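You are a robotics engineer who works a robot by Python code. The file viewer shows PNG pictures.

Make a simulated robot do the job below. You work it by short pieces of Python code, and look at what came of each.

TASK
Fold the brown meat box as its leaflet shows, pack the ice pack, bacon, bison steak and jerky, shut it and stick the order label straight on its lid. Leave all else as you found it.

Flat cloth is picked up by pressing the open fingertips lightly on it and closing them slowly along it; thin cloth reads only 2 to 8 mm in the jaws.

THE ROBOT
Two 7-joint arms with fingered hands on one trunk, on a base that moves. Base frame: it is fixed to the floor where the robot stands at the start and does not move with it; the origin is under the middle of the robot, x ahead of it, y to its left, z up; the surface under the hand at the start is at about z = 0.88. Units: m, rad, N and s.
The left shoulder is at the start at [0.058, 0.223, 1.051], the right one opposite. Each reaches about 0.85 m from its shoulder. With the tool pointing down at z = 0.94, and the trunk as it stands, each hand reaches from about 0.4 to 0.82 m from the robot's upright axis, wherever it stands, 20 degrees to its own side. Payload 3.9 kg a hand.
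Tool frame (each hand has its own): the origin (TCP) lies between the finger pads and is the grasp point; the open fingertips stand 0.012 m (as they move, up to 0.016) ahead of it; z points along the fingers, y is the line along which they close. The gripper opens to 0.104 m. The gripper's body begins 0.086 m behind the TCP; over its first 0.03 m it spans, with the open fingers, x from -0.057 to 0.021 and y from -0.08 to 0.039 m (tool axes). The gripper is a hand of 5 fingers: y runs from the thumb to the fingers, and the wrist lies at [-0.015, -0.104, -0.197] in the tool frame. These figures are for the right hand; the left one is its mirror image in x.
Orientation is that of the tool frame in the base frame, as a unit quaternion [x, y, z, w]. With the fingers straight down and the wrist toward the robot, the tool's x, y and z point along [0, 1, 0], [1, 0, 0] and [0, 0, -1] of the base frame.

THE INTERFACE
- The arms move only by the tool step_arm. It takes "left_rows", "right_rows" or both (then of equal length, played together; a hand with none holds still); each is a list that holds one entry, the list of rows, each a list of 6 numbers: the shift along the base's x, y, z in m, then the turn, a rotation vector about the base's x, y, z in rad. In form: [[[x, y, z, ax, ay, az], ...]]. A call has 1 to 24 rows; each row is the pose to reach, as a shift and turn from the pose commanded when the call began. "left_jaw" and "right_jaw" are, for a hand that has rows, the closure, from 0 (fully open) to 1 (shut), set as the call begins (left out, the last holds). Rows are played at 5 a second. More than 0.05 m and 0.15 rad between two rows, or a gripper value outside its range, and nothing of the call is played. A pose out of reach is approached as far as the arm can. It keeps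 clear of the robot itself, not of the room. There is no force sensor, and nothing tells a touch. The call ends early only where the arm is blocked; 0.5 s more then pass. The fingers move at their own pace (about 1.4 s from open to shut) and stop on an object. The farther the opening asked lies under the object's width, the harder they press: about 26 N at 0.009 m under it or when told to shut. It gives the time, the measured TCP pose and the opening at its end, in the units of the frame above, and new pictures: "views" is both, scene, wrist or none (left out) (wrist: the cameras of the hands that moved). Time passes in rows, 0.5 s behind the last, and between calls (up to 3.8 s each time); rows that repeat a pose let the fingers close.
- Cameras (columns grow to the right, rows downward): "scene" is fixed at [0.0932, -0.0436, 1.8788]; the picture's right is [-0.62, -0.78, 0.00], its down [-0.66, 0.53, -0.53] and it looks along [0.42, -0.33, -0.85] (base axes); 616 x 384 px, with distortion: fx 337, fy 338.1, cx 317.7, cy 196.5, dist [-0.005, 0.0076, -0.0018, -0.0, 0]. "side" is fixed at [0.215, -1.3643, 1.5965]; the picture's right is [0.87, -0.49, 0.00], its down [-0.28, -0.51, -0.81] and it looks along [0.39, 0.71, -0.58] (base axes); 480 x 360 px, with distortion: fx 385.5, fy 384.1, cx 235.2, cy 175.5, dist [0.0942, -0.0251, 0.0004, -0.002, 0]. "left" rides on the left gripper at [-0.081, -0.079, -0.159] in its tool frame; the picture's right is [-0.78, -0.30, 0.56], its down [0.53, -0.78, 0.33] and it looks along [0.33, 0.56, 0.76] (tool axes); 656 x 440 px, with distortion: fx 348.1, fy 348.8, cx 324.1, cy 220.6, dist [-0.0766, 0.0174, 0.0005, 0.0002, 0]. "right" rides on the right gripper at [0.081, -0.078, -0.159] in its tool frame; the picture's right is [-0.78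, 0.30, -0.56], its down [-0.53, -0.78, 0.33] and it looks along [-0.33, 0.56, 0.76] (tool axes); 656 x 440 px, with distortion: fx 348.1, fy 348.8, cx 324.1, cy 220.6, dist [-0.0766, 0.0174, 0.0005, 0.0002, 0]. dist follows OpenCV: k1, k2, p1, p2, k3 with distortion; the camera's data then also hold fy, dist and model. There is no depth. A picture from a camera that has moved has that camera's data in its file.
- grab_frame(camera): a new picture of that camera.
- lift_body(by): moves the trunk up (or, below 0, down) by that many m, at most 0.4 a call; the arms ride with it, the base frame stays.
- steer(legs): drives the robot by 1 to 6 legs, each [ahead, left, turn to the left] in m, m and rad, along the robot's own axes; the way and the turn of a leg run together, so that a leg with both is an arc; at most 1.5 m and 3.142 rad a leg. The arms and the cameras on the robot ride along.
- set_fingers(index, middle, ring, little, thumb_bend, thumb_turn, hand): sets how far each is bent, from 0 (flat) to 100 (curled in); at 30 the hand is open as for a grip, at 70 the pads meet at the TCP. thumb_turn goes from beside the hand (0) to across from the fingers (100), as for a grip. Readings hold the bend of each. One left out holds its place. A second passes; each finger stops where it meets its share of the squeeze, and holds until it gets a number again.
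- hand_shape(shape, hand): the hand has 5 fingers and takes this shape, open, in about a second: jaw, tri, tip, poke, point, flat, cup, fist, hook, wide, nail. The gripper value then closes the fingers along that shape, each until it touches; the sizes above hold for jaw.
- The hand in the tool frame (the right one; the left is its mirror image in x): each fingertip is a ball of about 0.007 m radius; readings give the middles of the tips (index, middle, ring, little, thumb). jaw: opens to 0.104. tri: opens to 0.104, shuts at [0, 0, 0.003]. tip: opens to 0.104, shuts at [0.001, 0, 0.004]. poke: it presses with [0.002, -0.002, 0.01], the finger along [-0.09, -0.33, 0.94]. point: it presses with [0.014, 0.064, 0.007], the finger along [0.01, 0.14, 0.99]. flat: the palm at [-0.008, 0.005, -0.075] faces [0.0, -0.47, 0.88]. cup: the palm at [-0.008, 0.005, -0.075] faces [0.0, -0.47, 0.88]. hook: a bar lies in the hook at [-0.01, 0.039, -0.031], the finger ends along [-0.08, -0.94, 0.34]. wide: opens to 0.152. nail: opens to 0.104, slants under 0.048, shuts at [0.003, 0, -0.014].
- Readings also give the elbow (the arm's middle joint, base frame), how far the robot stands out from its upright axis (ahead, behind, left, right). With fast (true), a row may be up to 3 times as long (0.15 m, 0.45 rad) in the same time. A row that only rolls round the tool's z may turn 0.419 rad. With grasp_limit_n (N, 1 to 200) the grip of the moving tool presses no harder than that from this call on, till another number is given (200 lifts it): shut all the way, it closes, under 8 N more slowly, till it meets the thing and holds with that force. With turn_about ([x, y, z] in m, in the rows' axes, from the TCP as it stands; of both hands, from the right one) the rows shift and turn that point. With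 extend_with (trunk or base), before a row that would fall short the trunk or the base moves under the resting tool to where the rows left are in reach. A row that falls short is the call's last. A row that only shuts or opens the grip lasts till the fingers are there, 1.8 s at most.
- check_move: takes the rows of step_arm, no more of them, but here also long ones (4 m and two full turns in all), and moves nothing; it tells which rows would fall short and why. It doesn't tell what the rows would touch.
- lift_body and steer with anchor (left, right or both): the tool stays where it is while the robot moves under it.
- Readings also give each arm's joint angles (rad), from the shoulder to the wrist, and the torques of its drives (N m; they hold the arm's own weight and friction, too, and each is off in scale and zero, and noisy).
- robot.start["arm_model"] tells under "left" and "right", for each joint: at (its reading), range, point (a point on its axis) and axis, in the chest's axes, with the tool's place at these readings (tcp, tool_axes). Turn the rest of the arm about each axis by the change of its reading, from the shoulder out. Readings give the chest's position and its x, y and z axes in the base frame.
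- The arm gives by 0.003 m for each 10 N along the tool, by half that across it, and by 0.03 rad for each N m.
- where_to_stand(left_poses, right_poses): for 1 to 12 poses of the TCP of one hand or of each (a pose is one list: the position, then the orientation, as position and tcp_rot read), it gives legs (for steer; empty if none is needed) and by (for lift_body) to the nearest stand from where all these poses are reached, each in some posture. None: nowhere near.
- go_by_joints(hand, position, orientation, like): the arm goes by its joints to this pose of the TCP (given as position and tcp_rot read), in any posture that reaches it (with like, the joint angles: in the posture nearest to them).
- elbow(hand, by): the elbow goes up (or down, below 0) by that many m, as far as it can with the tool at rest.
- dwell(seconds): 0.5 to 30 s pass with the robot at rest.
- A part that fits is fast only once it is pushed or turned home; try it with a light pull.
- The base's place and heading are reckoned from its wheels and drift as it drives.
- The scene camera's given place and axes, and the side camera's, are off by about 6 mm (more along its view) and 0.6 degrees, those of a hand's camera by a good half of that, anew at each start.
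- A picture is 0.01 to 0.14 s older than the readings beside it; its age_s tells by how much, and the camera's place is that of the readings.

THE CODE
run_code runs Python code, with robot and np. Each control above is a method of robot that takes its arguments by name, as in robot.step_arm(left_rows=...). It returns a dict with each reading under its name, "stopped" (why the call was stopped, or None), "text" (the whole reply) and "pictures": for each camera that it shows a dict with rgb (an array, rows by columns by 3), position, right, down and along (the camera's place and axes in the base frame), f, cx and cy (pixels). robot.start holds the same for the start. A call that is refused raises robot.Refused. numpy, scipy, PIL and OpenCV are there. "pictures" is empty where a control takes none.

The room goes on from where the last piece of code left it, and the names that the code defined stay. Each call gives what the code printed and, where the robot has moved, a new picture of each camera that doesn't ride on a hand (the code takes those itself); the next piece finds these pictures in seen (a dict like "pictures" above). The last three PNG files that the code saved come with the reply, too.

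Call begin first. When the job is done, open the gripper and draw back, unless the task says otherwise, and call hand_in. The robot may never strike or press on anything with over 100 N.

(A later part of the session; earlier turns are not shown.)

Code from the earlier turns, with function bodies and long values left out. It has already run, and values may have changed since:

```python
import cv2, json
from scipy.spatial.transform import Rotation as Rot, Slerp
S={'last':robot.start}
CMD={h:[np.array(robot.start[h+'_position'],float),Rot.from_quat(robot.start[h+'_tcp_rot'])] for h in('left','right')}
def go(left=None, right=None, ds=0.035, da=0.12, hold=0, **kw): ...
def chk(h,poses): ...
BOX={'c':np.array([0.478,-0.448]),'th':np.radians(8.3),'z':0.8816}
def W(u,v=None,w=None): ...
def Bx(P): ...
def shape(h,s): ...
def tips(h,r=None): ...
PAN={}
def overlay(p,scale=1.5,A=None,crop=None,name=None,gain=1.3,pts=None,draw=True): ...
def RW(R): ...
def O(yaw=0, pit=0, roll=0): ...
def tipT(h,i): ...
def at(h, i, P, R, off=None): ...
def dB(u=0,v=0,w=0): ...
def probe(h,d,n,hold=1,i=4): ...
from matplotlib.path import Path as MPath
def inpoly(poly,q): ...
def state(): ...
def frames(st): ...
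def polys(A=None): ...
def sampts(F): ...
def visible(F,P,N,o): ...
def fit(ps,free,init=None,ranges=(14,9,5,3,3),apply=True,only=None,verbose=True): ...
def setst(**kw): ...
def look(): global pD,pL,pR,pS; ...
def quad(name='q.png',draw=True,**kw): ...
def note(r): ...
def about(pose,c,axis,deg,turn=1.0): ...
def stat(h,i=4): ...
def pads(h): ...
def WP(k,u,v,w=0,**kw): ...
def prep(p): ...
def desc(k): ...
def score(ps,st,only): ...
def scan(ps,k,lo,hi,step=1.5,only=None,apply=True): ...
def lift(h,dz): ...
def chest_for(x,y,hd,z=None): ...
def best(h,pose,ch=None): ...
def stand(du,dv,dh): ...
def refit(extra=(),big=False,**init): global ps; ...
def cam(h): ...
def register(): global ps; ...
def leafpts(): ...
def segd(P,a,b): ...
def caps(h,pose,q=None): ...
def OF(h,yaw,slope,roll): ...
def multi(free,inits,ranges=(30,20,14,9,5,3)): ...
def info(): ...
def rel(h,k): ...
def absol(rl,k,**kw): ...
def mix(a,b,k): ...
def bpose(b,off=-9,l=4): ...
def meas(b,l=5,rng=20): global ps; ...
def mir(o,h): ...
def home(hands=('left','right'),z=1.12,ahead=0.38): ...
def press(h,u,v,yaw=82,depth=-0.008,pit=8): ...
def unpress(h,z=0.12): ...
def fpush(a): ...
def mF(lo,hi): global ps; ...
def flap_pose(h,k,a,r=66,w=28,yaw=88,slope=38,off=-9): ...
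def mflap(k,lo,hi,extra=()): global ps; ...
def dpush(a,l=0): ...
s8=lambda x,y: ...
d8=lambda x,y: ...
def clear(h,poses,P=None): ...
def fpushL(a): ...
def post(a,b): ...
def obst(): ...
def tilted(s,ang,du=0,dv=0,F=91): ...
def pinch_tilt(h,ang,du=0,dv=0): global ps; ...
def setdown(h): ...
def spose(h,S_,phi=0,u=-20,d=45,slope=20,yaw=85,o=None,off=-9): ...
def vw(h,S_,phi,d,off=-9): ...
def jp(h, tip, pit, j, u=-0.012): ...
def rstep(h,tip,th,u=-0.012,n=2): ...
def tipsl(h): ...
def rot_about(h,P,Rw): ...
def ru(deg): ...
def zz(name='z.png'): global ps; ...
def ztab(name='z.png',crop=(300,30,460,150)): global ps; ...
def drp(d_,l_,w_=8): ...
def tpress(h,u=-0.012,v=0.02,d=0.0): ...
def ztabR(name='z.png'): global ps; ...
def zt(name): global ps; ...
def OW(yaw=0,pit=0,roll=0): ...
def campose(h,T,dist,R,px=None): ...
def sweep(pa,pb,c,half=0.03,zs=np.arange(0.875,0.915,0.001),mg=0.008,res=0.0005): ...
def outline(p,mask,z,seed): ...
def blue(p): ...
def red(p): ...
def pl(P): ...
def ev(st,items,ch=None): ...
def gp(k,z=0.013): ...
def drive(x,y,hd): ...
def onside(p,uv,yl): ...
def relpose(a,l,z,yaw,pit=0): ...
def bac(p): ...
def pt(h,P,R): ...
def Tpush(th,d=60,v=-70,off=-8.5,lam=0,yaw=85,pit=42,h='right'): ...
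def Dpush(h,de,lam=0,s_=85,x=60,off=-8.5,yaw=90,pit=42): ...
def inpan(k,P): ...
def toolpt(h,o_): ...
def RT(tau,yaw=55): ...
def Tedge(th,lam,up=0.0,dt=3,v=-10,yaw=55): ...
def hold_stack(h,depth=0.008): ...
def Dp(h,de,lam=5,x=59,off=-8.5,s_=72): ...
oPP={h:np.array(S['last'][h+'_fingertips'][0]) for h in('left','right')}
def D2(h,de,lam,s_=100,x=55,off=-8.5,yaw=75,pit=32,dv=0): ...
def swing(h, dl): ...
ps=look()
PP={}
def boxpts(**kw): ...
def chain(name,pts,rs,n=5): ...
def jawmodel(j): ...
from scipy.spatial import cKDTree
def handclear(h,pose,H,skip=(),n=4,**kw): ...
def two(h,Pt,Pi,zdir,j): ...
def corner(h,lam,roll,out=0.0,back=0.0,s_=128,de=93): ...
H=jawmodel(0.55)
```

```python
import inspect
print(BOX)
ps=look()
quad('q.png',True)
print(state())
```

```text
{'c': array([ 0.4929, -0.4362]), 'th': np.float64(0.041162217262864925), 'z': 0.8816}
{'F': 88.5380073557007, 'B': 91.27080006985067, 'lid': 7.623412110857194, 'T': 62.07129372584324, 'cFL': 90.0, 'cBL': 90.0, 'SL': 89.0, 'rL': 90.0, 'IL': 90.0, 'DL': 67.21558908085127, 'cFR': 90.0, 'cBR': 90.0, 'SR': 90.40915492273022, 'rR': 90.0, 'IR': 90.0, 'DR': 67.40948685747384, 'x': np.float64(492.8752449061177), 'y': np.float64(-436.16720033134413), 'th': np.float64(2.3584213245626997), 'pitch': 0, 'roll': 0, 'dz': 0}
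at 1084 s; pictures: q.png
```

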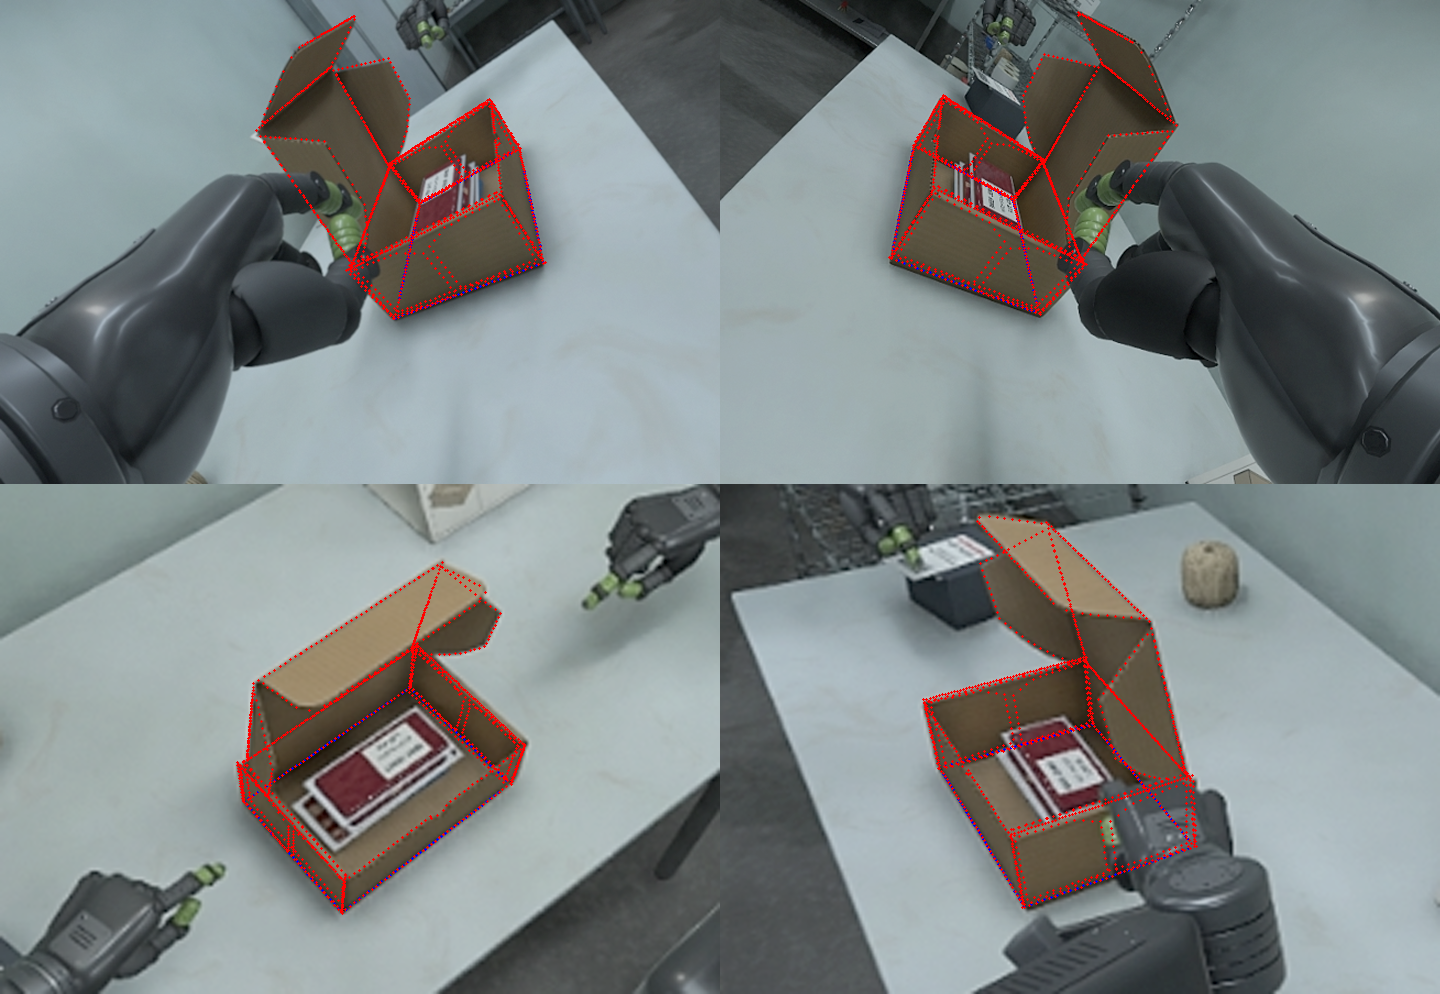

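```python
H55=jawmodel(0.55)
for h in ('left','right'):
    print(h,'now',(Bx(CMD[h][0])*1000).round(),np.round(S['last'][h+'_joint angles'],2) if h+'_joint angles' in S['last'] else [k for k in S['last'] if k.startswith(h)])
    for roll in (50,60):
        for lam in (8,30,45,58):
            P=corner(h,lam,roll)
            print(roll,lam,(Bx(P[0])*1000).round(),handclear(h,P,H55,lid=lam,DL=93,DR=93,n=6), ev((0.059,-0.463,0.058),[(h,P)]))
    for out in (0.08,0.05,0.03,0.015):
        P=corner(h,8,55,out=out,back=0.004); print('out',out,handclear(h,P,H55), 'ang from now',np.degrees((P[1]*CMD[h][1].inv()).magnitude()).round())
```

```text
left now [-42. 292. 148.] [ 0.93  1.44 -1.09  1.7   2.71 -1.05 -1.55]
50 8 [ 48. 112. 207.] [('idxtip', 'lid', 0), ('thtip', 'DL', 0), ('th2', 'DL', 3), ('midtip', 'lid', 4), ('idx1', 'lid', 5), ('mid1', 'lid', 9)] [0.76]
50 30 [  4. 112. 184.] [('idxtip', 'lid', 0), ('thtip', 'DL', 0), ('th2', 'DL', 3), ('midtip', 'lid', 4), ('idx1', 'lid', 5), ('mid1', 'lid', 9)] [0.43]
50 45 [-19. 112. 160.] [('idxtip', 'lid', 0), ('thtip', 'DL', 0), ('th2', 'DL', 3), ('midtip', 'lid', 4), ('idx1', 'lid', 5), ('mid1', 'lid', 9)] [0.31]
50 58 [-34. 112. 134.] [('idxtip', 'lid', 0), ('thtip', 'DL', 0), ('th2', 'DL', 3), ('midtip', 'lid', 4), ('idx1', 'lid', 5), ('mid1', 'lid', 9)] [0.29]
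60 8 [ 48. 112. 206.] [('idxtip', 'lid', 0), ('thtip', 'DL', 0), ('midtip', 'lid', 3), ('th2', 'DL', 4), ('idx1', 'lid', 5), ('ringtip', 'lid', 8)] [0.83]
60 30 [  4. 112. 183.] [('idxtip', 'lid', 0), ('thtip', 'DL', 0), ('midtip', 'lid', 3), ('th2', 'DL', 4), ('idx1', 'lid', 5), ('ringtip', 'lid', 8)] [0.55]
60 45 [-19. 112. 159.] [('idxtip', 'lid', 0), ('thtip', 'DL', 0), ('midtip', 'lid', 3), ('th2', 'DL', 4), ('idx1', 'lid', 5), ('ringtip', 'lid', 8)] [0.43]
60 58 [-33. 112. 134.] [('idxtip', 'lid', 0), ('thtip', 'DL', 0), ('midtip', 'lid', 3), ('th2', 'DL', 4), ('idx1', 'lid', 5), ('ringtip', 'lid', 8)] [0.41]
out 0.08 [('idxtip', 'DL', 47), ('idx1', 'DL', 51), ('thtip', 'DL', 55), ('midtip', 'DL', 58)] ang from now 61.0
out 0.05 [('idxtip', 'lid', 19), ('idx1', 'DL', 24), ('thtip', 'DL', 27), ('midtip', 'DL', 30)] ang from now 61.0
out 0.03 [('idxtip', 'lid', 4), ('thtip', 'DL', 9), ('idx1', 'DL', 10), ('th2', 'DL', 12)] ang from now 61.0
out 0.015 [('thtip', 'DL', -4), ('th2', 'DL', -1), ('idxtip', 'lid', 3), ('midtip', 'DL', 7)] ang from now 61.0
right now [ -43. -300.  150.] [ 0.54  1.44 -0.67  1.76  2.64 -1.02 -1.48]
50 8 [  48. -112.  207.] [('idxtip', 'lid', 0), ('thtip', 'DR', 0), ('th2', 'DR', 3), ('midtip', 'lid', 4), ('idx1', 'lid', 5), ('mid1', 'lid', 9)] [0.72]
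50 30 [   4. -112.  184.] [('idxtip', 'lid', 0), ('thtip', 'DR', 0), ('th2', 'DR', 3), ('midtip', 'lid', 4), ('idx1', 'lid', 5), ('mid1', 'lid', 9)] [0.39]
50 45 [ -19. -112.  160.] [('idxtip', 'lid', 0), ('thtip', 'DR', 0), ('th2', 'DR', 3), ('midtip', 'lid', 4), ('idx1', 'lid', 5), ('mid1', 'lid', 9)] [0.27]
50 58 [ -34. -112.  134.] [('idxtip', 'lid', 0), ('thtip', 'DR', 0), ('th2', 'DR', 3), ('midtip', 'lid', 4), ('idx1', 'lid', 5), ('mid1', 'lid', 9)] [0.26]
60 8 [  48. -112.  206.] [('idxtip', 'lid', 0), ('thtip', 'DR', 0), ('midtip', 'lid', 3), ('th2', 'DR', 4), ('idx1', 'lid', 5), ('ringtip', 'lid', 8)] [0.81]
60 30 [   4. -112.  183.] [('idxtip', 'lid', 0), ('thtip', 'DR', 0), ('midtip', 'lid', 3), ('th2', 'DR', 4), ('idx1', 'lid', 5), ('ringtip', 'lid', 8)] [0.51]
60 45 [ -19. -112.  159.] [('idxtip', 'lid', 0), ('thtip', 'DR', 0), ('midtip', 'lid', 3), ('th2', 'DR', 4), ('idx1', 'lid', 5), ('ringtip', 'lid', 8)] [0.4]
60 58 [ -33. -112.  134.] [('idxtip', 'lid', 0), ('thtip', 'DR', 0), ('midtip', 'lid', 3), ('th2', 'DR', 4), ('idx1', 'lid', 5), ('ringtip', 'lid', 8)] [0.38]
out 0.08 [('idxtip', 'DR', 47), ('idx1', 'DR', 51), ('thtip', 'DR', 55), ('midtip', 'DR', 58)] ang from now 61.0
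out 0.05 [('idxtip', 'lid', 19), ('idx1', 'DR', 24), ('thtip', 'DR', 27), ('midtip', 'DR', 30)] ang from now 61.0
out 0.03 [('idxtip', 'lid', 4), ('thtip', 'DR', 9), ('idx1', 'DR', 10), ('th2', 'DR', 12)] ang from now 61.0
out 0.015 [('thtip', 'DR', -4), ('th2', 'DR', -1), ('idxtip', 'lid', 3), ('midtip', 'DR', 7)] ang from now 61.0
at 1084 s; pictures: none, as the robot has not moved
```

```python
shape('left','jaw'); shape('right','jaw')
PL=corner('left',7.6,60,out=0.07,back=0.004); PR=corner('right',7.6,60,out=0.07,back=0.004)
print(chk('left',PL)[:300]); print(chk('right',PR)[:300])
go(left=PL,right=PR,ds=0.025,da=0.1,hold=4,jaw={'left':0.55,'right':0.55})
for h in('left','right'):
    stat(h); print((Bx(tips(h))*1000).round(1), np.round(S['last'][h+'_joint angles'],2), S['last'][h+'_elbow'])
refit(['lid','T','DL','DR'])
quad('q.png',True)
```

```text
every row is in reach
left fingertips at the last pose, as now bent (base frame): [[0.59, -0.281, 1.096], [0.594, -0.273, 1.082], [0.601, -0.261, 1.072], [0.605, -0.238, 1.07], [0.484, -0.229, 1.084]]
every row is in reach
right fingertips at the last pose, as now bent (base frame): [[0.601, -0.583, 1.095], [0.608, -0.59, 1.081], [0.615, -0.601, 1.07], [0.623, -0.624, 1.068], [0.502, -0.642, 1.083]]
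l err [0.9 1.4 1.4] tip [ 24.8 194.8 205.2] tq [10.03, 2.3, 5.9, 0.08, 0.52, 0.85, -0.06]
[[ 77.6 164.1 213. ]
 [ 83.5 171.6 199.9]
 [ 90.3 183.8 189.3]
 [100.6 199.2 184.9]
 [ 24.8 194.8 205.2]] [ 1.36  1.08 -1.33  1.56  2.4  -0.91 -0.04] [0.2149, 0.0476, 1.1848]
r err [ 1.4  0.5 -0.6] tip [  25.4 -192.9  202.6] tq [12.17, 4.57, 7.35, 1.84, 0.71, 0.57, -0.03]
[[  78.1 -162.1  211.3]
 [  82.7 -170.7  197.4]
 [  90.  -182.7  186. ]
 [ 101.4 -197.9  181.8]
 [  25.4 -192.9  202.6]] [ 1.11  1.04 -1.    1.61  2.19 -0.95  0.12] [0.2667, -0.9529, 1.1449]
fit n 1309 med 0.30 x=492.7(0.1) y=-438.3(0.2) th=2.4(0.0) lid=7.3(0.1) T=62.6(0.3) DL=69.0(0.8) DR=68.2(0.6)
at 1091 s; pictures: scene, side, q.png
```

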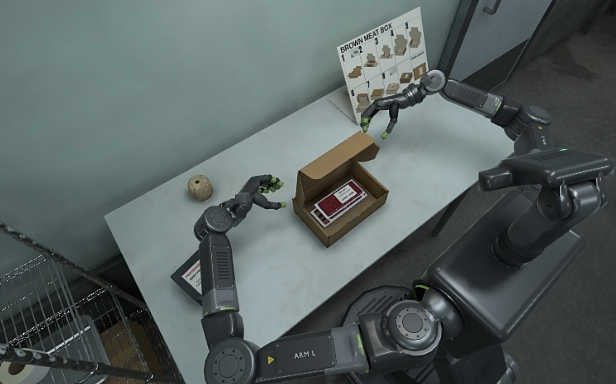

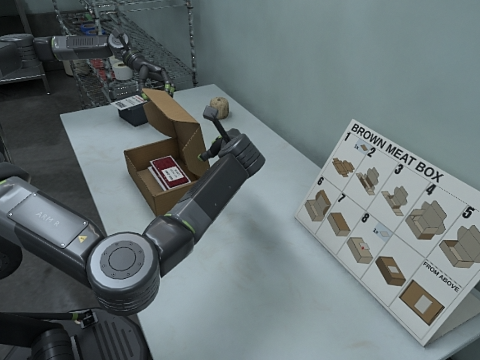

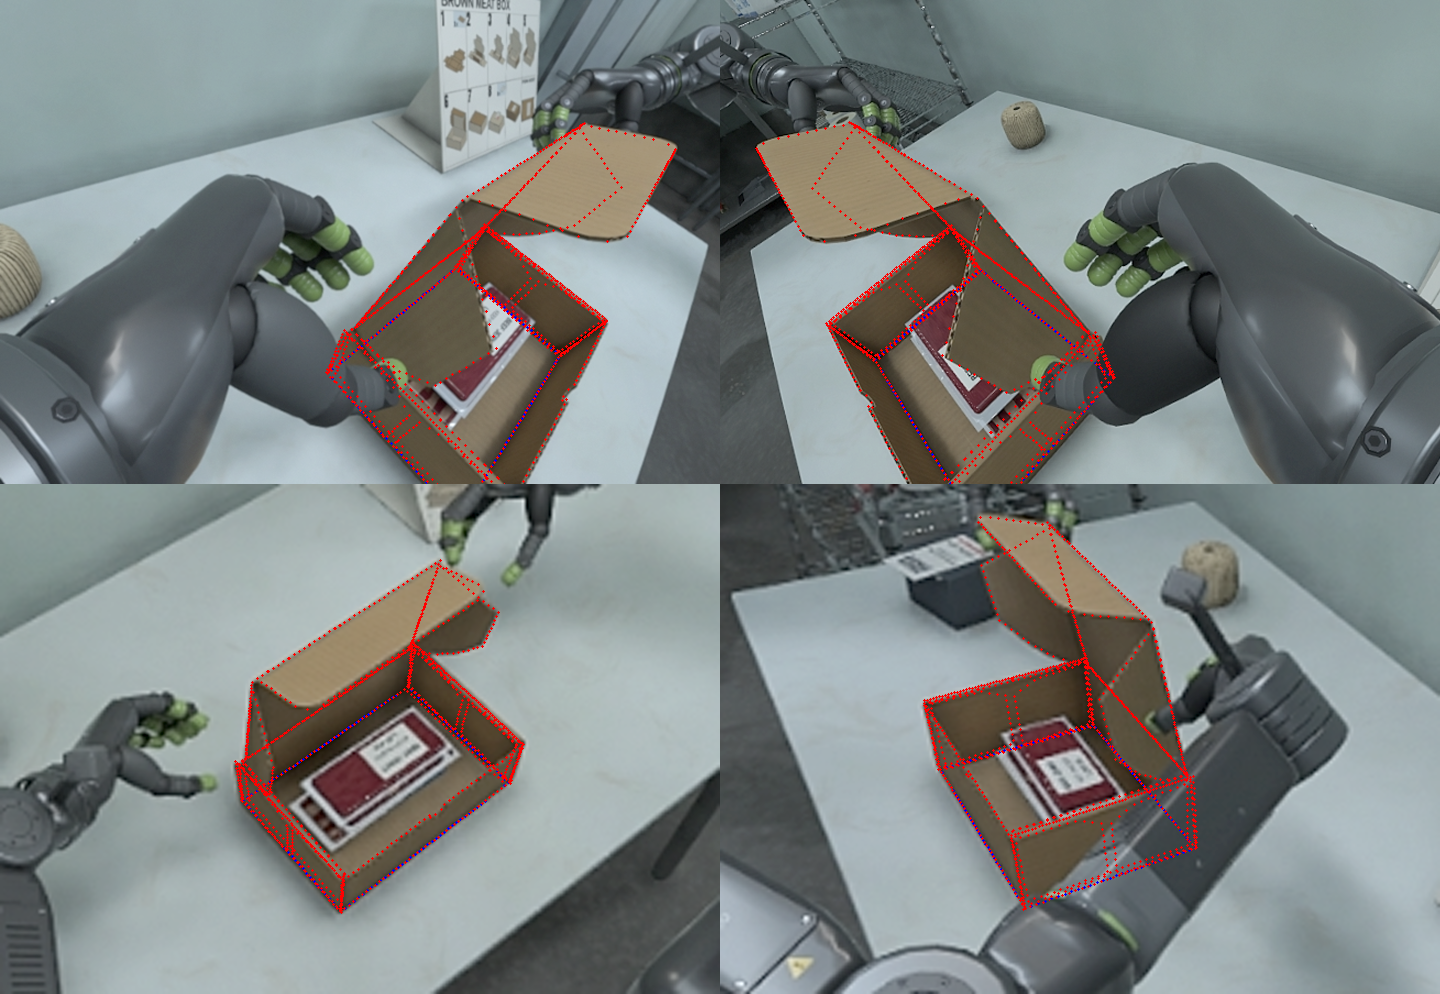

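```python
lam=7.3
go(left=[corner('left',lam,60,out=0.025,back=0.004)],right=[corner('right',lam,60,out=0.025,back=0.004)],ds=0.02)
go(left=[corner('left',lam,60,out=-0.002,back=0.003)],right=[corner('right',lam,60,out=-0.002,back=0.003)],ds=0.006,hold=1)
for h in('left','right'):
    stat(h); print((Bx(tips(h))*1000).round(1))
refit(['lid','T','DL','DR'],DL=90,DR=90)
quad('q.png',True)
```

```text
l err [-1.3  0.9  1.4] tip [ 22.1 123.2 205.4] tq [10.58, 1.03, 6.53, 0.15, 0.64, 1.05, -0.1]
[[ 75.1  91.6 212.9]
 [ 80.8  99.  199.7]
 [ 87.6 111.2 189. ]
 [ 97.9 126.4 184.4]
 [ 22.1 123.2 205.4]]
r err [ 0.8 -0.9 -0.4] tip [  24.5 -122.3  203.1] tq [12.39, 2.63, 7.4, 2.57, 0.67, 0.83, 0.03]
[[  77.2  -91.4  211.2]
 [  81.8 -100.1  197.3]
 [  89.  -112.1  185.9]
 [ 100.3 -127.4  181.8]
 [  24.5 -122.3  203.1]]
fit n 1082 med 0.31 x=492.4(0.1) y=-438.2(0.2) th=2.2(0.1) lid=6.4(0.1) T=63.7(0.4) DL=89.0(0.4) DR=89.9(0.5)
at 1094 s; pictures: scene, side, q.png
```

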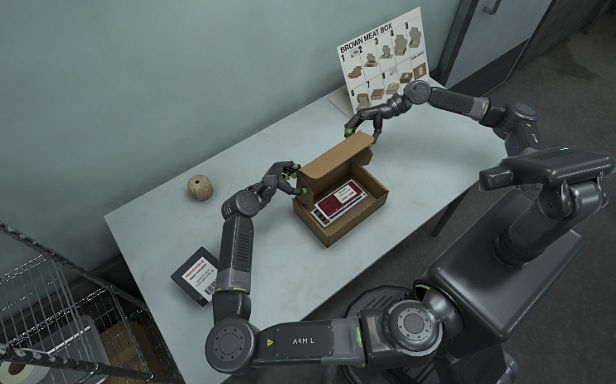

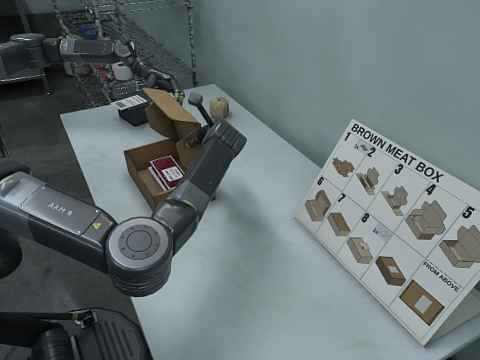

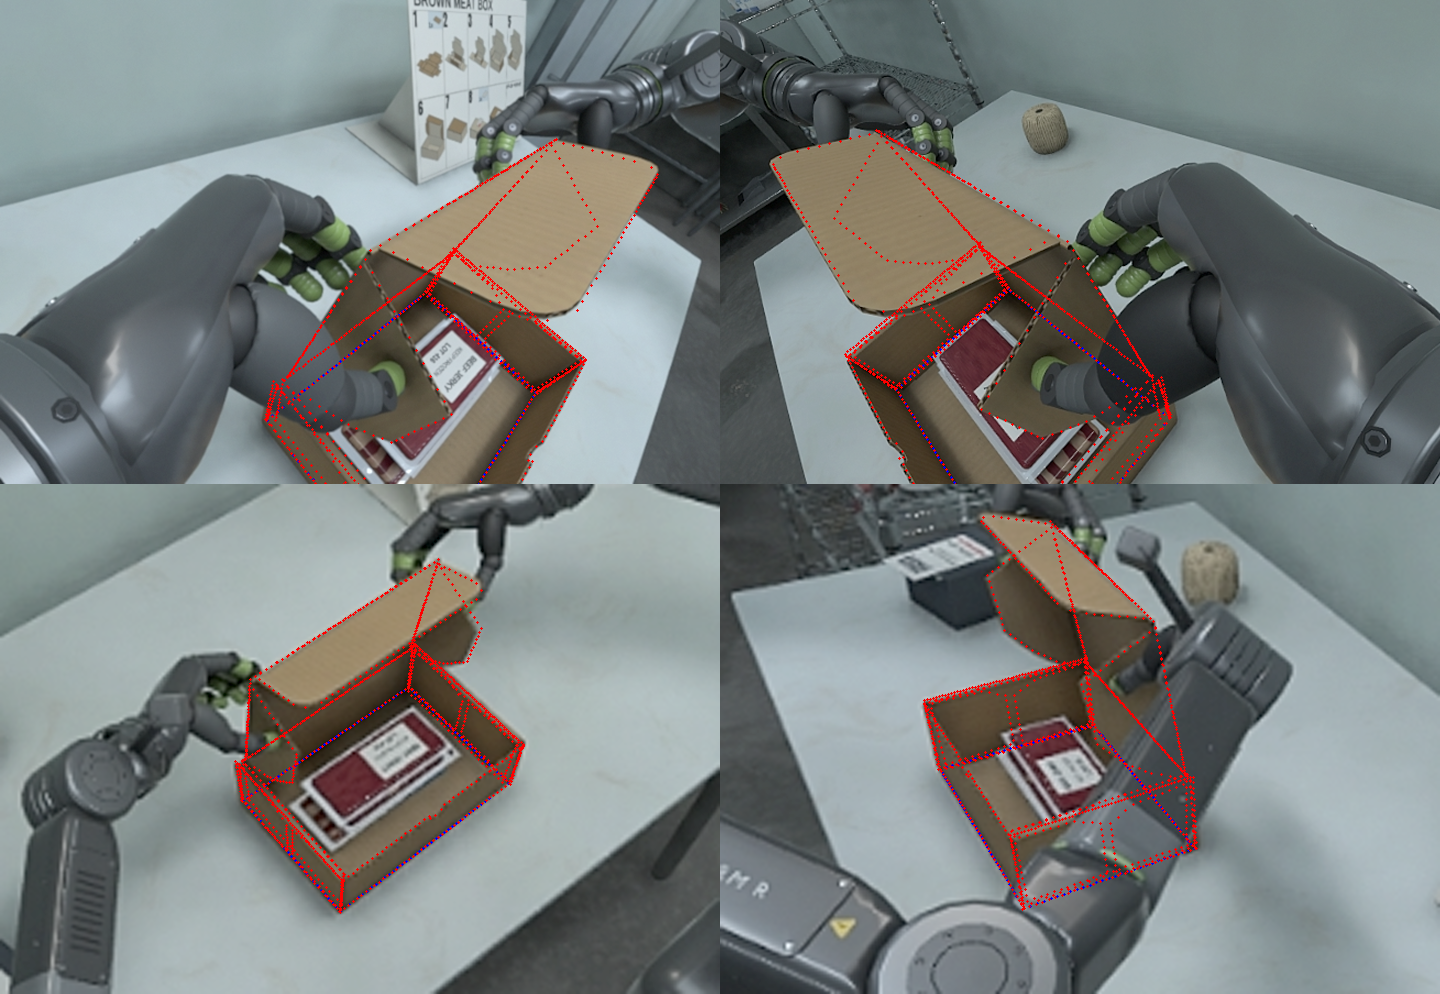

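```python
go(left=[corner('left',7,60,out=-0.007,back=0.002)],right=[corner('right',7,60,out=-0.007,back=0.002)],ds=0.004,hold=1)
refit(['lid','T','DL','DR'],DL=95,DR=95)
Ls=np.arange(9,20.1,2)
go(left=[corner('left',l,60,out=-0.007) for l in Ls],right=[corner('right',l,60,out=-0.007) for l in Ls],ds=0.02,hold=1)
for h in('left','right'): stat(h)
refit(['lid','T','DL','DR'],lid=18)
quad('q.png',True)
```

```text
fit n 1068 med 0.30 x=492.5(0.1) y=-438.7(0.2) th=2.4(0.0) lid=6.3(0.1) T=63.0(0.3) DL=96.8(0.3) DR=101.4(0.3)
l err [0.4 2.3 1.4] tip [ -1.5 118.7 188.9] tq [8.97, 0.33, 5.52, 0.44, 0.33, 0.84, -0.07]
r err [ 1.2 -0.5 -1. ] tip [  -1.1 -116.9  186.5] tq [11.05, 2.66, 6.94, 2.23, 0.58, 0.71, 0.04]
fit n 938 med 0.33 x=491.1(0.1) y=-439.1(0.2) th=2.7(0.1) lid=18.9(0.1) T=62.5(0.3) DL=96.4(0.4) DR=100.3(0.5)
at 1096 s; pictures: scene, side, q.png
```

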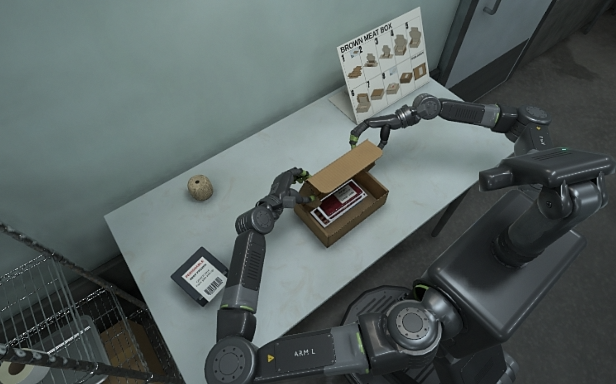

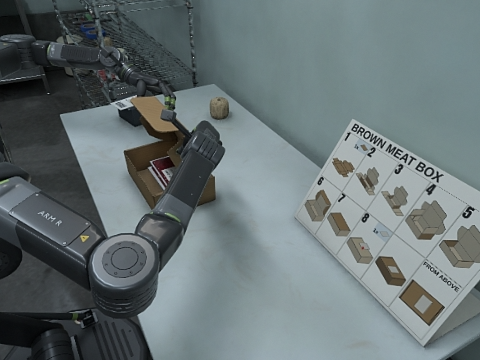

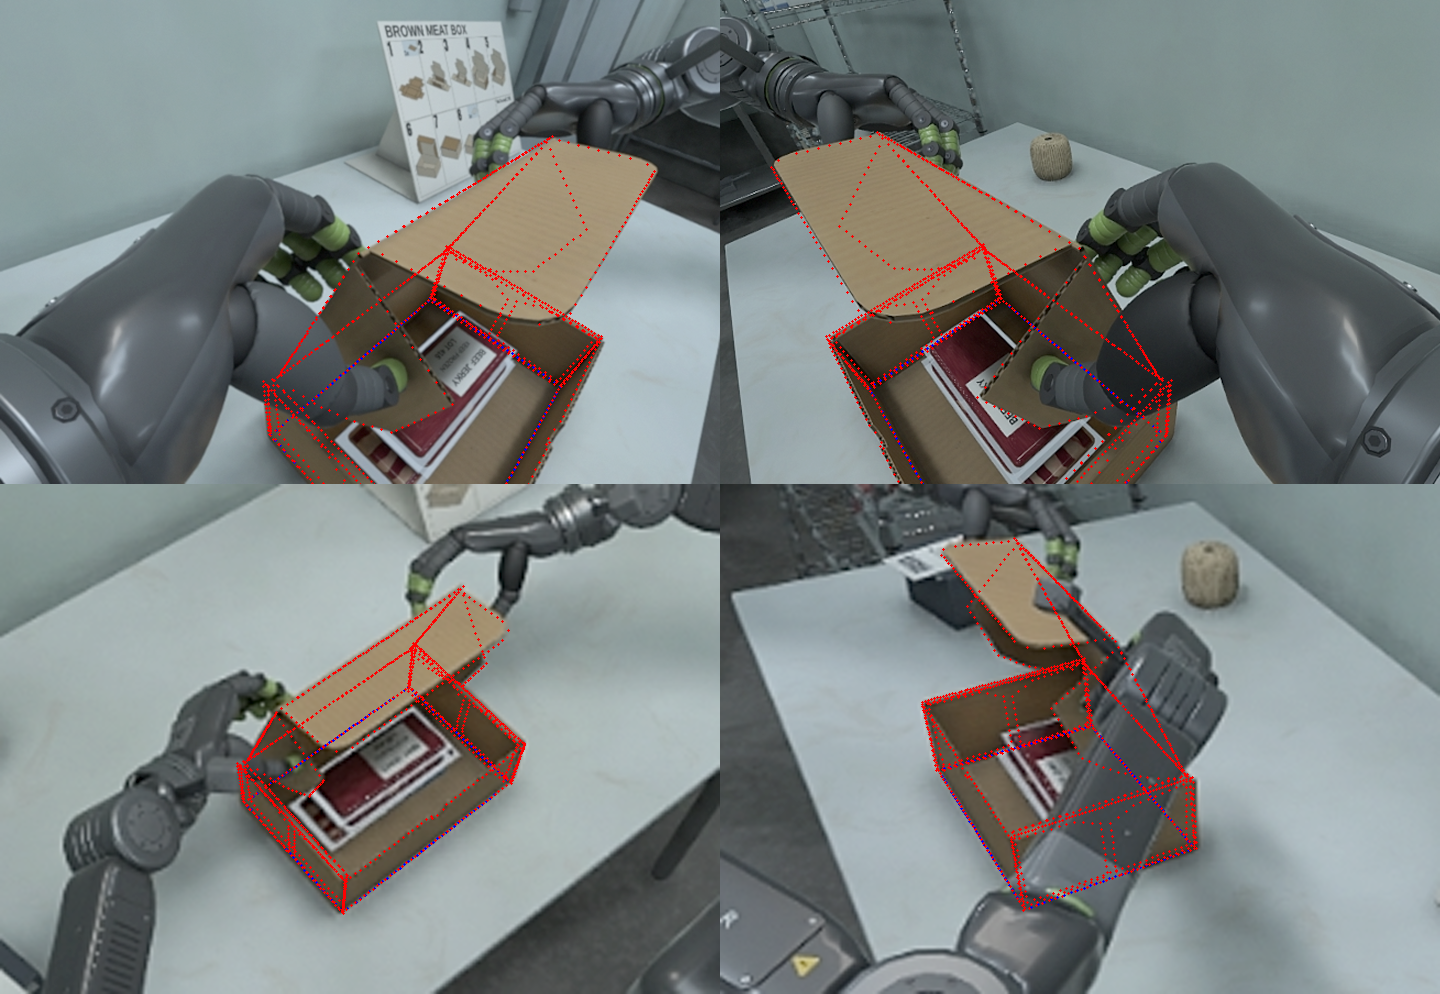

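```python
Ls=np.arange(22,42.1,2.5)
go(left=[corner('left',l,60,out=-0.006) for l in Ls],right=[corner('right',l,60,out=-0.005) for l in Ls],ds=0.02,hold=1)
for h in('left','right'): stat(h)
refit(['lid','T','DL','DR'],lid=40)
quad('q.png',True)
```

```text
l err [0.1 1.9 1.1] tip [-37.  118.8 144.7] tq [7.13, 4.38, 4.97, 0.96, 0.12, 0.44, -0.11]
r err [ 0.1 -1.3 -0.2] tip [ -37.3 -120.3  143.6] tq [7.66, 5.06, 5.96, 3.61, 0.38, 0.5, 0.07]
fit n 811 med 0.29 x=491.2(0.1) y=-439.2(0.2) th=2.7(0.0) lid=41.7(0.0) T=62.8(0.3) DL=95.0(0.3) DR=95.8(0.3)
at 1099 s; pictures: scene, side, q.png
```

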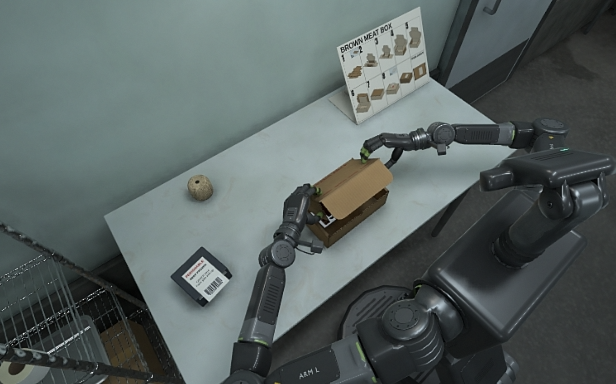

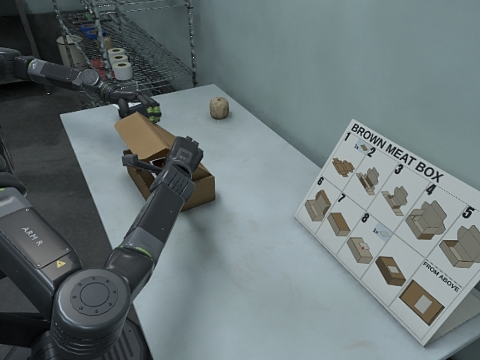

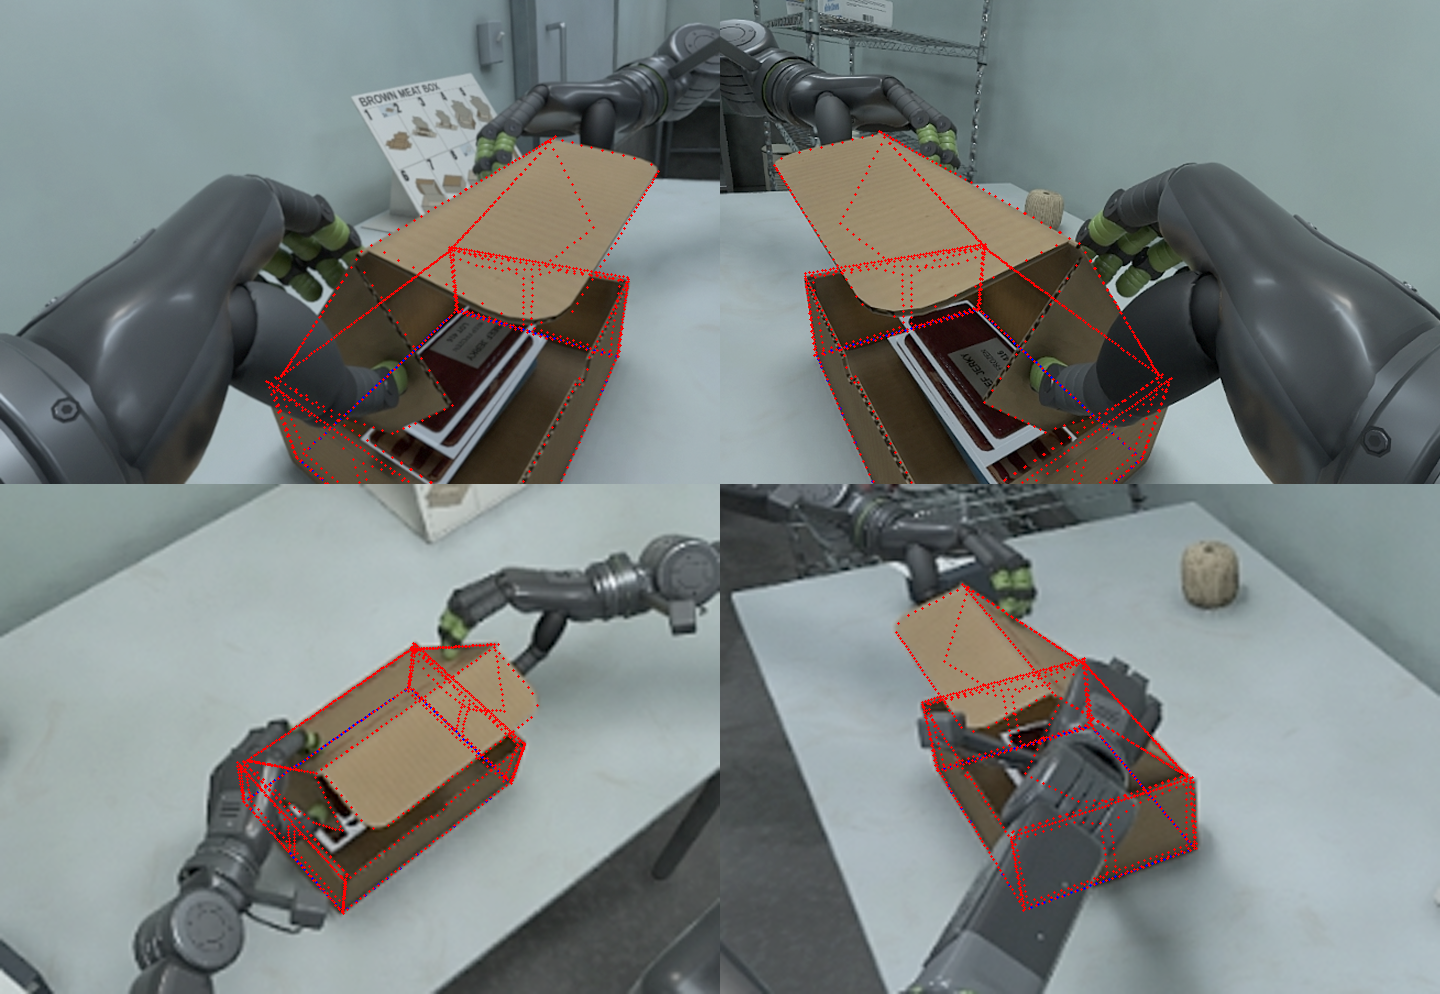

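```python
for l in (50,56,60):
    print(l,handclear('left',corner('left',l,60,out=-0.005),H55,lid=l,DL=95,DR=95,n=12))
Ls=np.arange(44,56.1,2)
go(left=[corner('left',l,60,out=-0.005) for l in Ls],right=[corner('right',l,60,out=-0.004) for l in Ls],ds=0.02,hold=1)
for h in('left','right'): stat(h)
refit(['lid','T','DL','DR'],lid=55)
quad('q.png',True)
```

```text
50 [('thtip', 'DL', -2), ('idxtip', 'lid', 0), ('th2', 'DL', 0), ('midtip', 'lid', 3), ('idx1', 'lid', 5), ('ringtip', 'lid', 8), ('mid1', 'lid', 8), ('ring1', 'lid', 13), ('littip', 'DL', 17), ('th1', 'DL', 17), ('idx0', 'lid', 19), ('lit1', 'DL', 23)]
56 [('thtip', 'DL', -2), ('idxtip', 'lid', 0), ('th2', 'DL', 0), ('midtip', 'lid', 3), ('idx1', 'lid', 5), ('ringtip', 'lid', 8), ('mid1', 'lid', 8), ('ring1', 'lid', 13), ('littip', 'DL', 17), ('th1', 'DL', 17), ('idx0', 'lid', 19), ('lit1', 'DL', 23)]
60 [('thtip', 'DL', -2), ('idxtip', 'lid', 0), ('th2', 'DL', 0), ('midtip', 'lid', 3), ('idx1', 'lid', 5), ('ringtip', 'lid', 8), ('mid1', 'lid', 8), ('ring1', 'lid', 13), ('littip', 'DL', 17), ('th1', 'DL', 17), ('idx0', 'lid', 19), ('lit1', 'DL', 23)]
l err [-1.3  1.8  1.4] tip [-48.8 119.7 115.5] tq [6.18, 7.06, 4.26, 2.65, 0.1, -0.14, -0.02]
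r err [ 0.7  0.5 -0.8] tip [ -47.4 -118.7  112.9] tq [6.88, 7.57, 5.1, 4.6, 0.32, 0.21, 0.11]
fit n 711 med 0.34 x=491.3(0.1) y=-436.5(0.2) th=2.6(0.1) lid=55.6(0.0) T=62.6(0.4) DL=96.0(0.6) DR=93.5(0.4)
at 1101 s; pictures: scene, side, q.png
```

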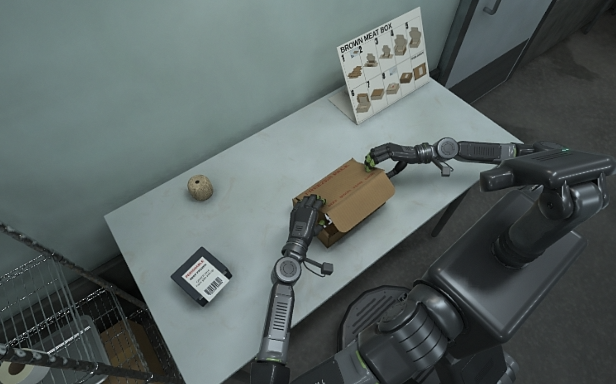

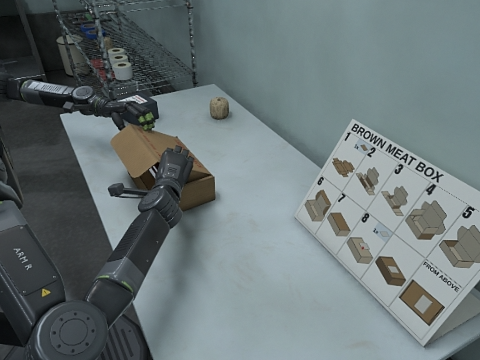

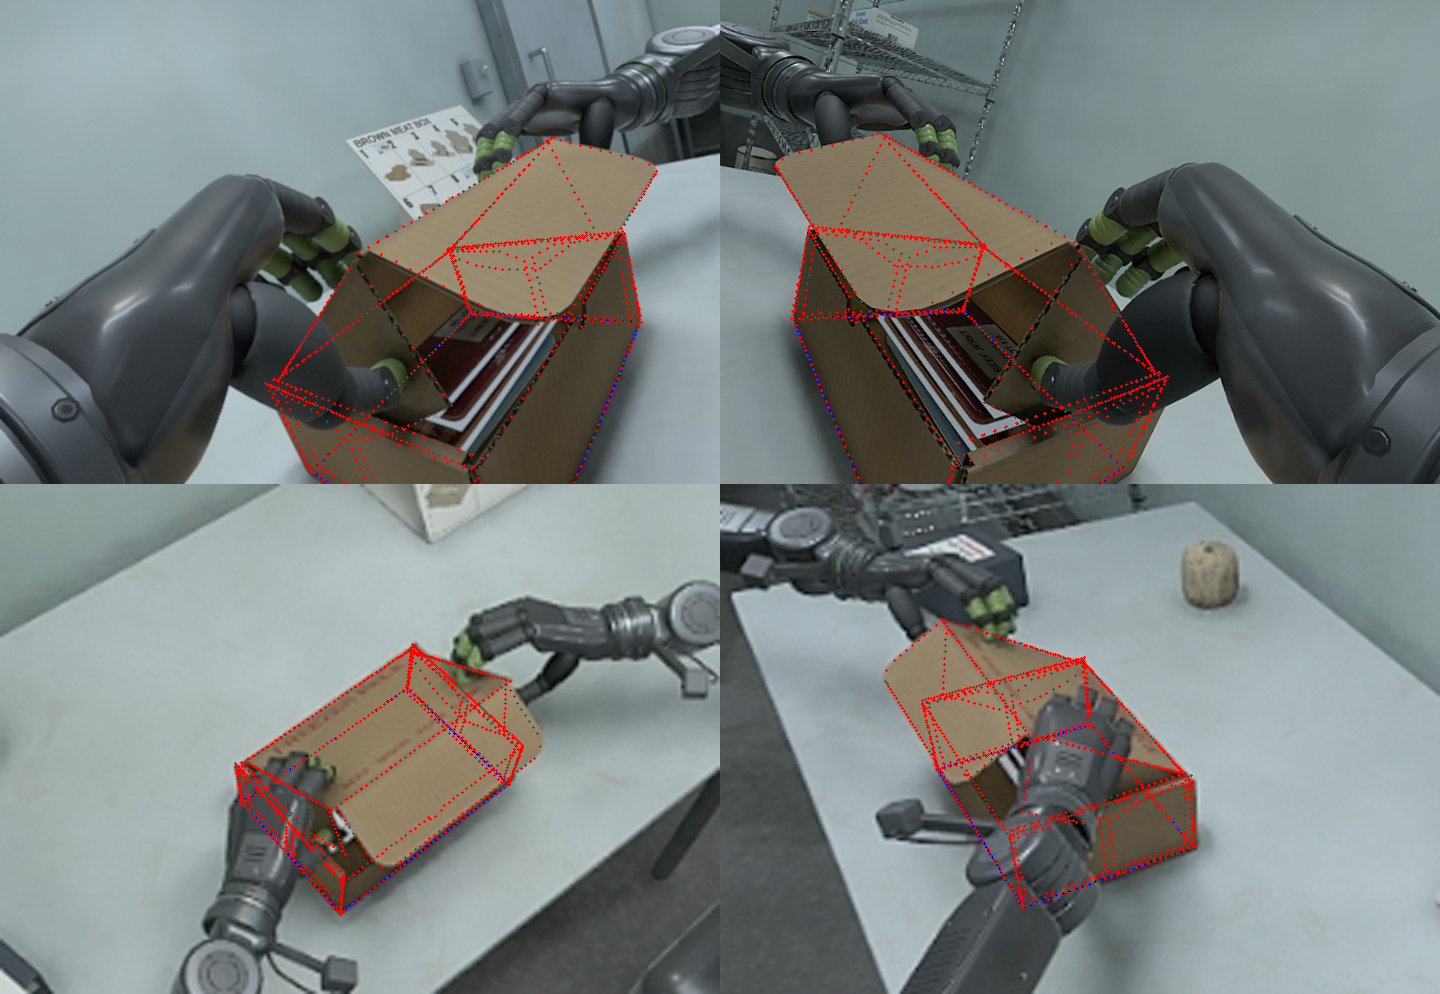

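```python
go(left=corner('left',56,60,out=0.008),right=corner('right',56,60,out=0.008),ds=0.004,hold=1)
refit(['lid','T','DL','DR'],DL=88,DR=88)
Ls=np.arange(53,35,-3)
go(left=[corner('left',l,60,out=0.012) for l in Ls],right=[corner('right',l,60,out=0.012) for l in Ls],ds=0.02,hold=2)
for h in('left','right'): stat(h)
ps=look()
for l0 in (40,45,50,55):
    fit(ps,['lid','T','DL','DR'],init=dict(lid=l0),apply=False)
quad('q.png',False)
```

```text
fit n 735 med 0.31 x=491.4(0.1) y=-438.0(0.2) th=2.3(0.0) lid=55.9(0.0) T=62.2(0.3) DL=88.2(0.5) DR=84.7(0.5)
l err [ 1.   1.  -0.4] tip [-30.3 135.9 152.8] tq [7.58, 5.62, 5.6, 1.09, 0.25, 0.89, -0.11]
r err [ 1.2  0.5 -0.4] tip [ -30.9 -134.6  152.8] tq [8.09, 5.51, 6.77, 2.74, 0.36, 0.73, 0.04]
fit n 817 med 0.30 lid=44.1(0.0) T=62.1(0.3) DL=89.7(0.5) DR=87.9(0.3)
fit n 817 med 0.30 lid=44.1(0.0) T=62.1(0.3) DL=89.9(0.4) DR=87.9(0.3)
fit n 815 med 0.30 lid=44.1(0.0) T=62.1(0.3) DL=89.9(0.4) DR=87.7(0.3)
fit n 458 med 0.31 lid=54.4(0.2) T=65.8(0.8) DL=88.2(0.4) DR=87.5(0.4)
at 1106 s; pictures: scene, side, q.png
```

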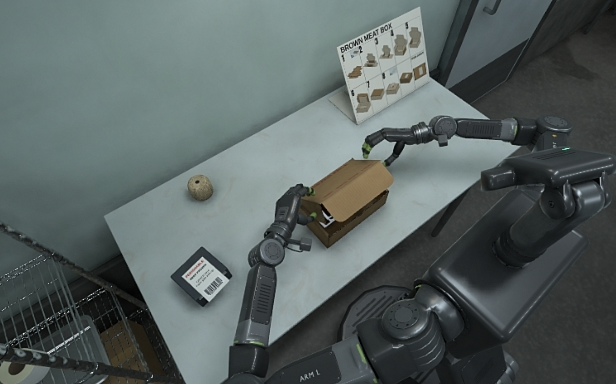

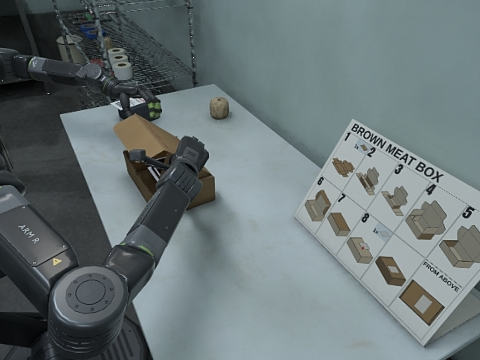

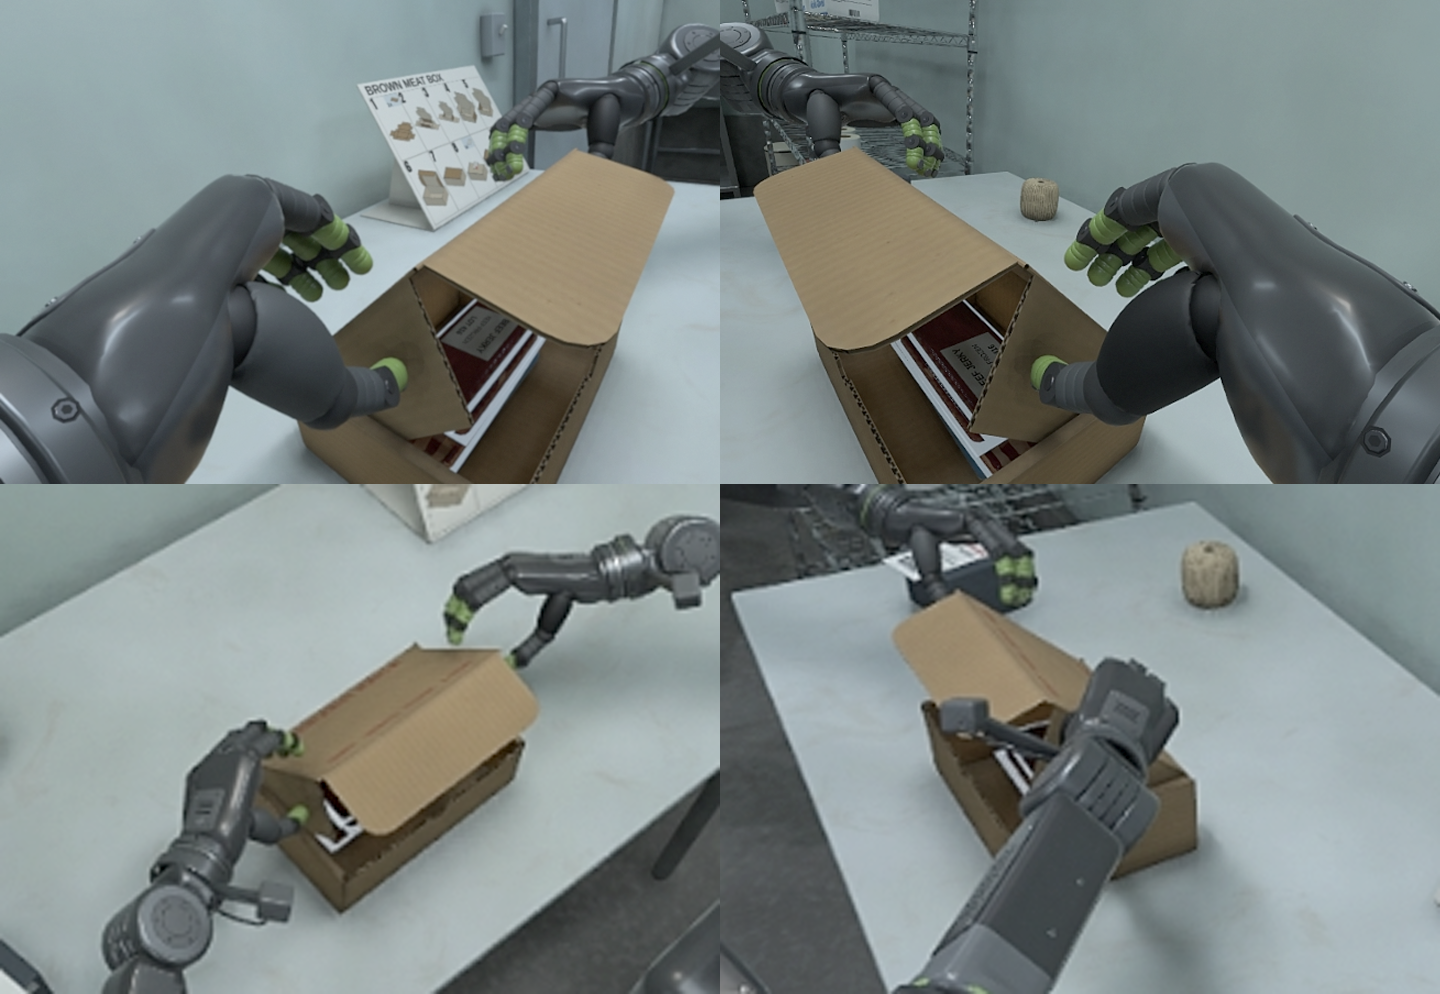

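```python
fit(ps,['x','y','th','lid','T','DL','DR'],init=dict(lid=44))
PL=corner('left',36,60,out=0.08,back=0.01); PR=corner('right',36,60,out=0.08,back=0.01)
PL=(PL[0]+[0,0,0.03],PL[1]);PR=(PR[0]+[0,0,0.03],PR[1])
go(left=[corner('left',36,60,out=0.04),PL],right=[corner('right',36,60,out=0.04),PR],ds=0.02)
shape('left','point'); shape('right','point')
robot.dwell(seconds=1.0)
r=note(robot.dwell(seconds=0.5))
for h in('left','right'): print(np.round(S['last'][h+'_fingertips'],3).tolist(), np.round(S['last'][h+'_joint angles'],2))
refit(['lid','T','DL','DR'])
quad('q.png',False)
```

```text
fit n 811 med 0.29 x=490.7(0.1) y=-438.3(0.2) th=2.6(0.0) lid=43.8(0.0) T=63.0(0.3) DL=88.2(0.4) DR=87.7(0.4)
[[-0.014, 0.063, -0.0], [0.01, -0.007, -0.057], [0.025, -0.01, -0.062], [0.036, -0.011, -0.067], [-0.018, 0.031, -0.027]] [ 0.88  1.32 -0.93  1.93  2.47 -0.58 -0.54]
[[0.014, 0.063, -0.0], [-0.01, -0.007, -0.058], [-0.024, -0.01, -0.063], [-0.037, -0.009, -0.066], [0.018, 0.031, -0.027]] [ 0.71  1.28 -0.74  1.97  2.32 -0.58 -0.41]
fit n 979 med 0.36 x=491.0(0.1) y=-436.7(0.2) th=2.7(0.1) lid=44.3(0.1) T=61.9(0.3) DL=87.6(0.6) DR=85.7(0.5)
at 1112 s; pictures: scene, side, q.png
```

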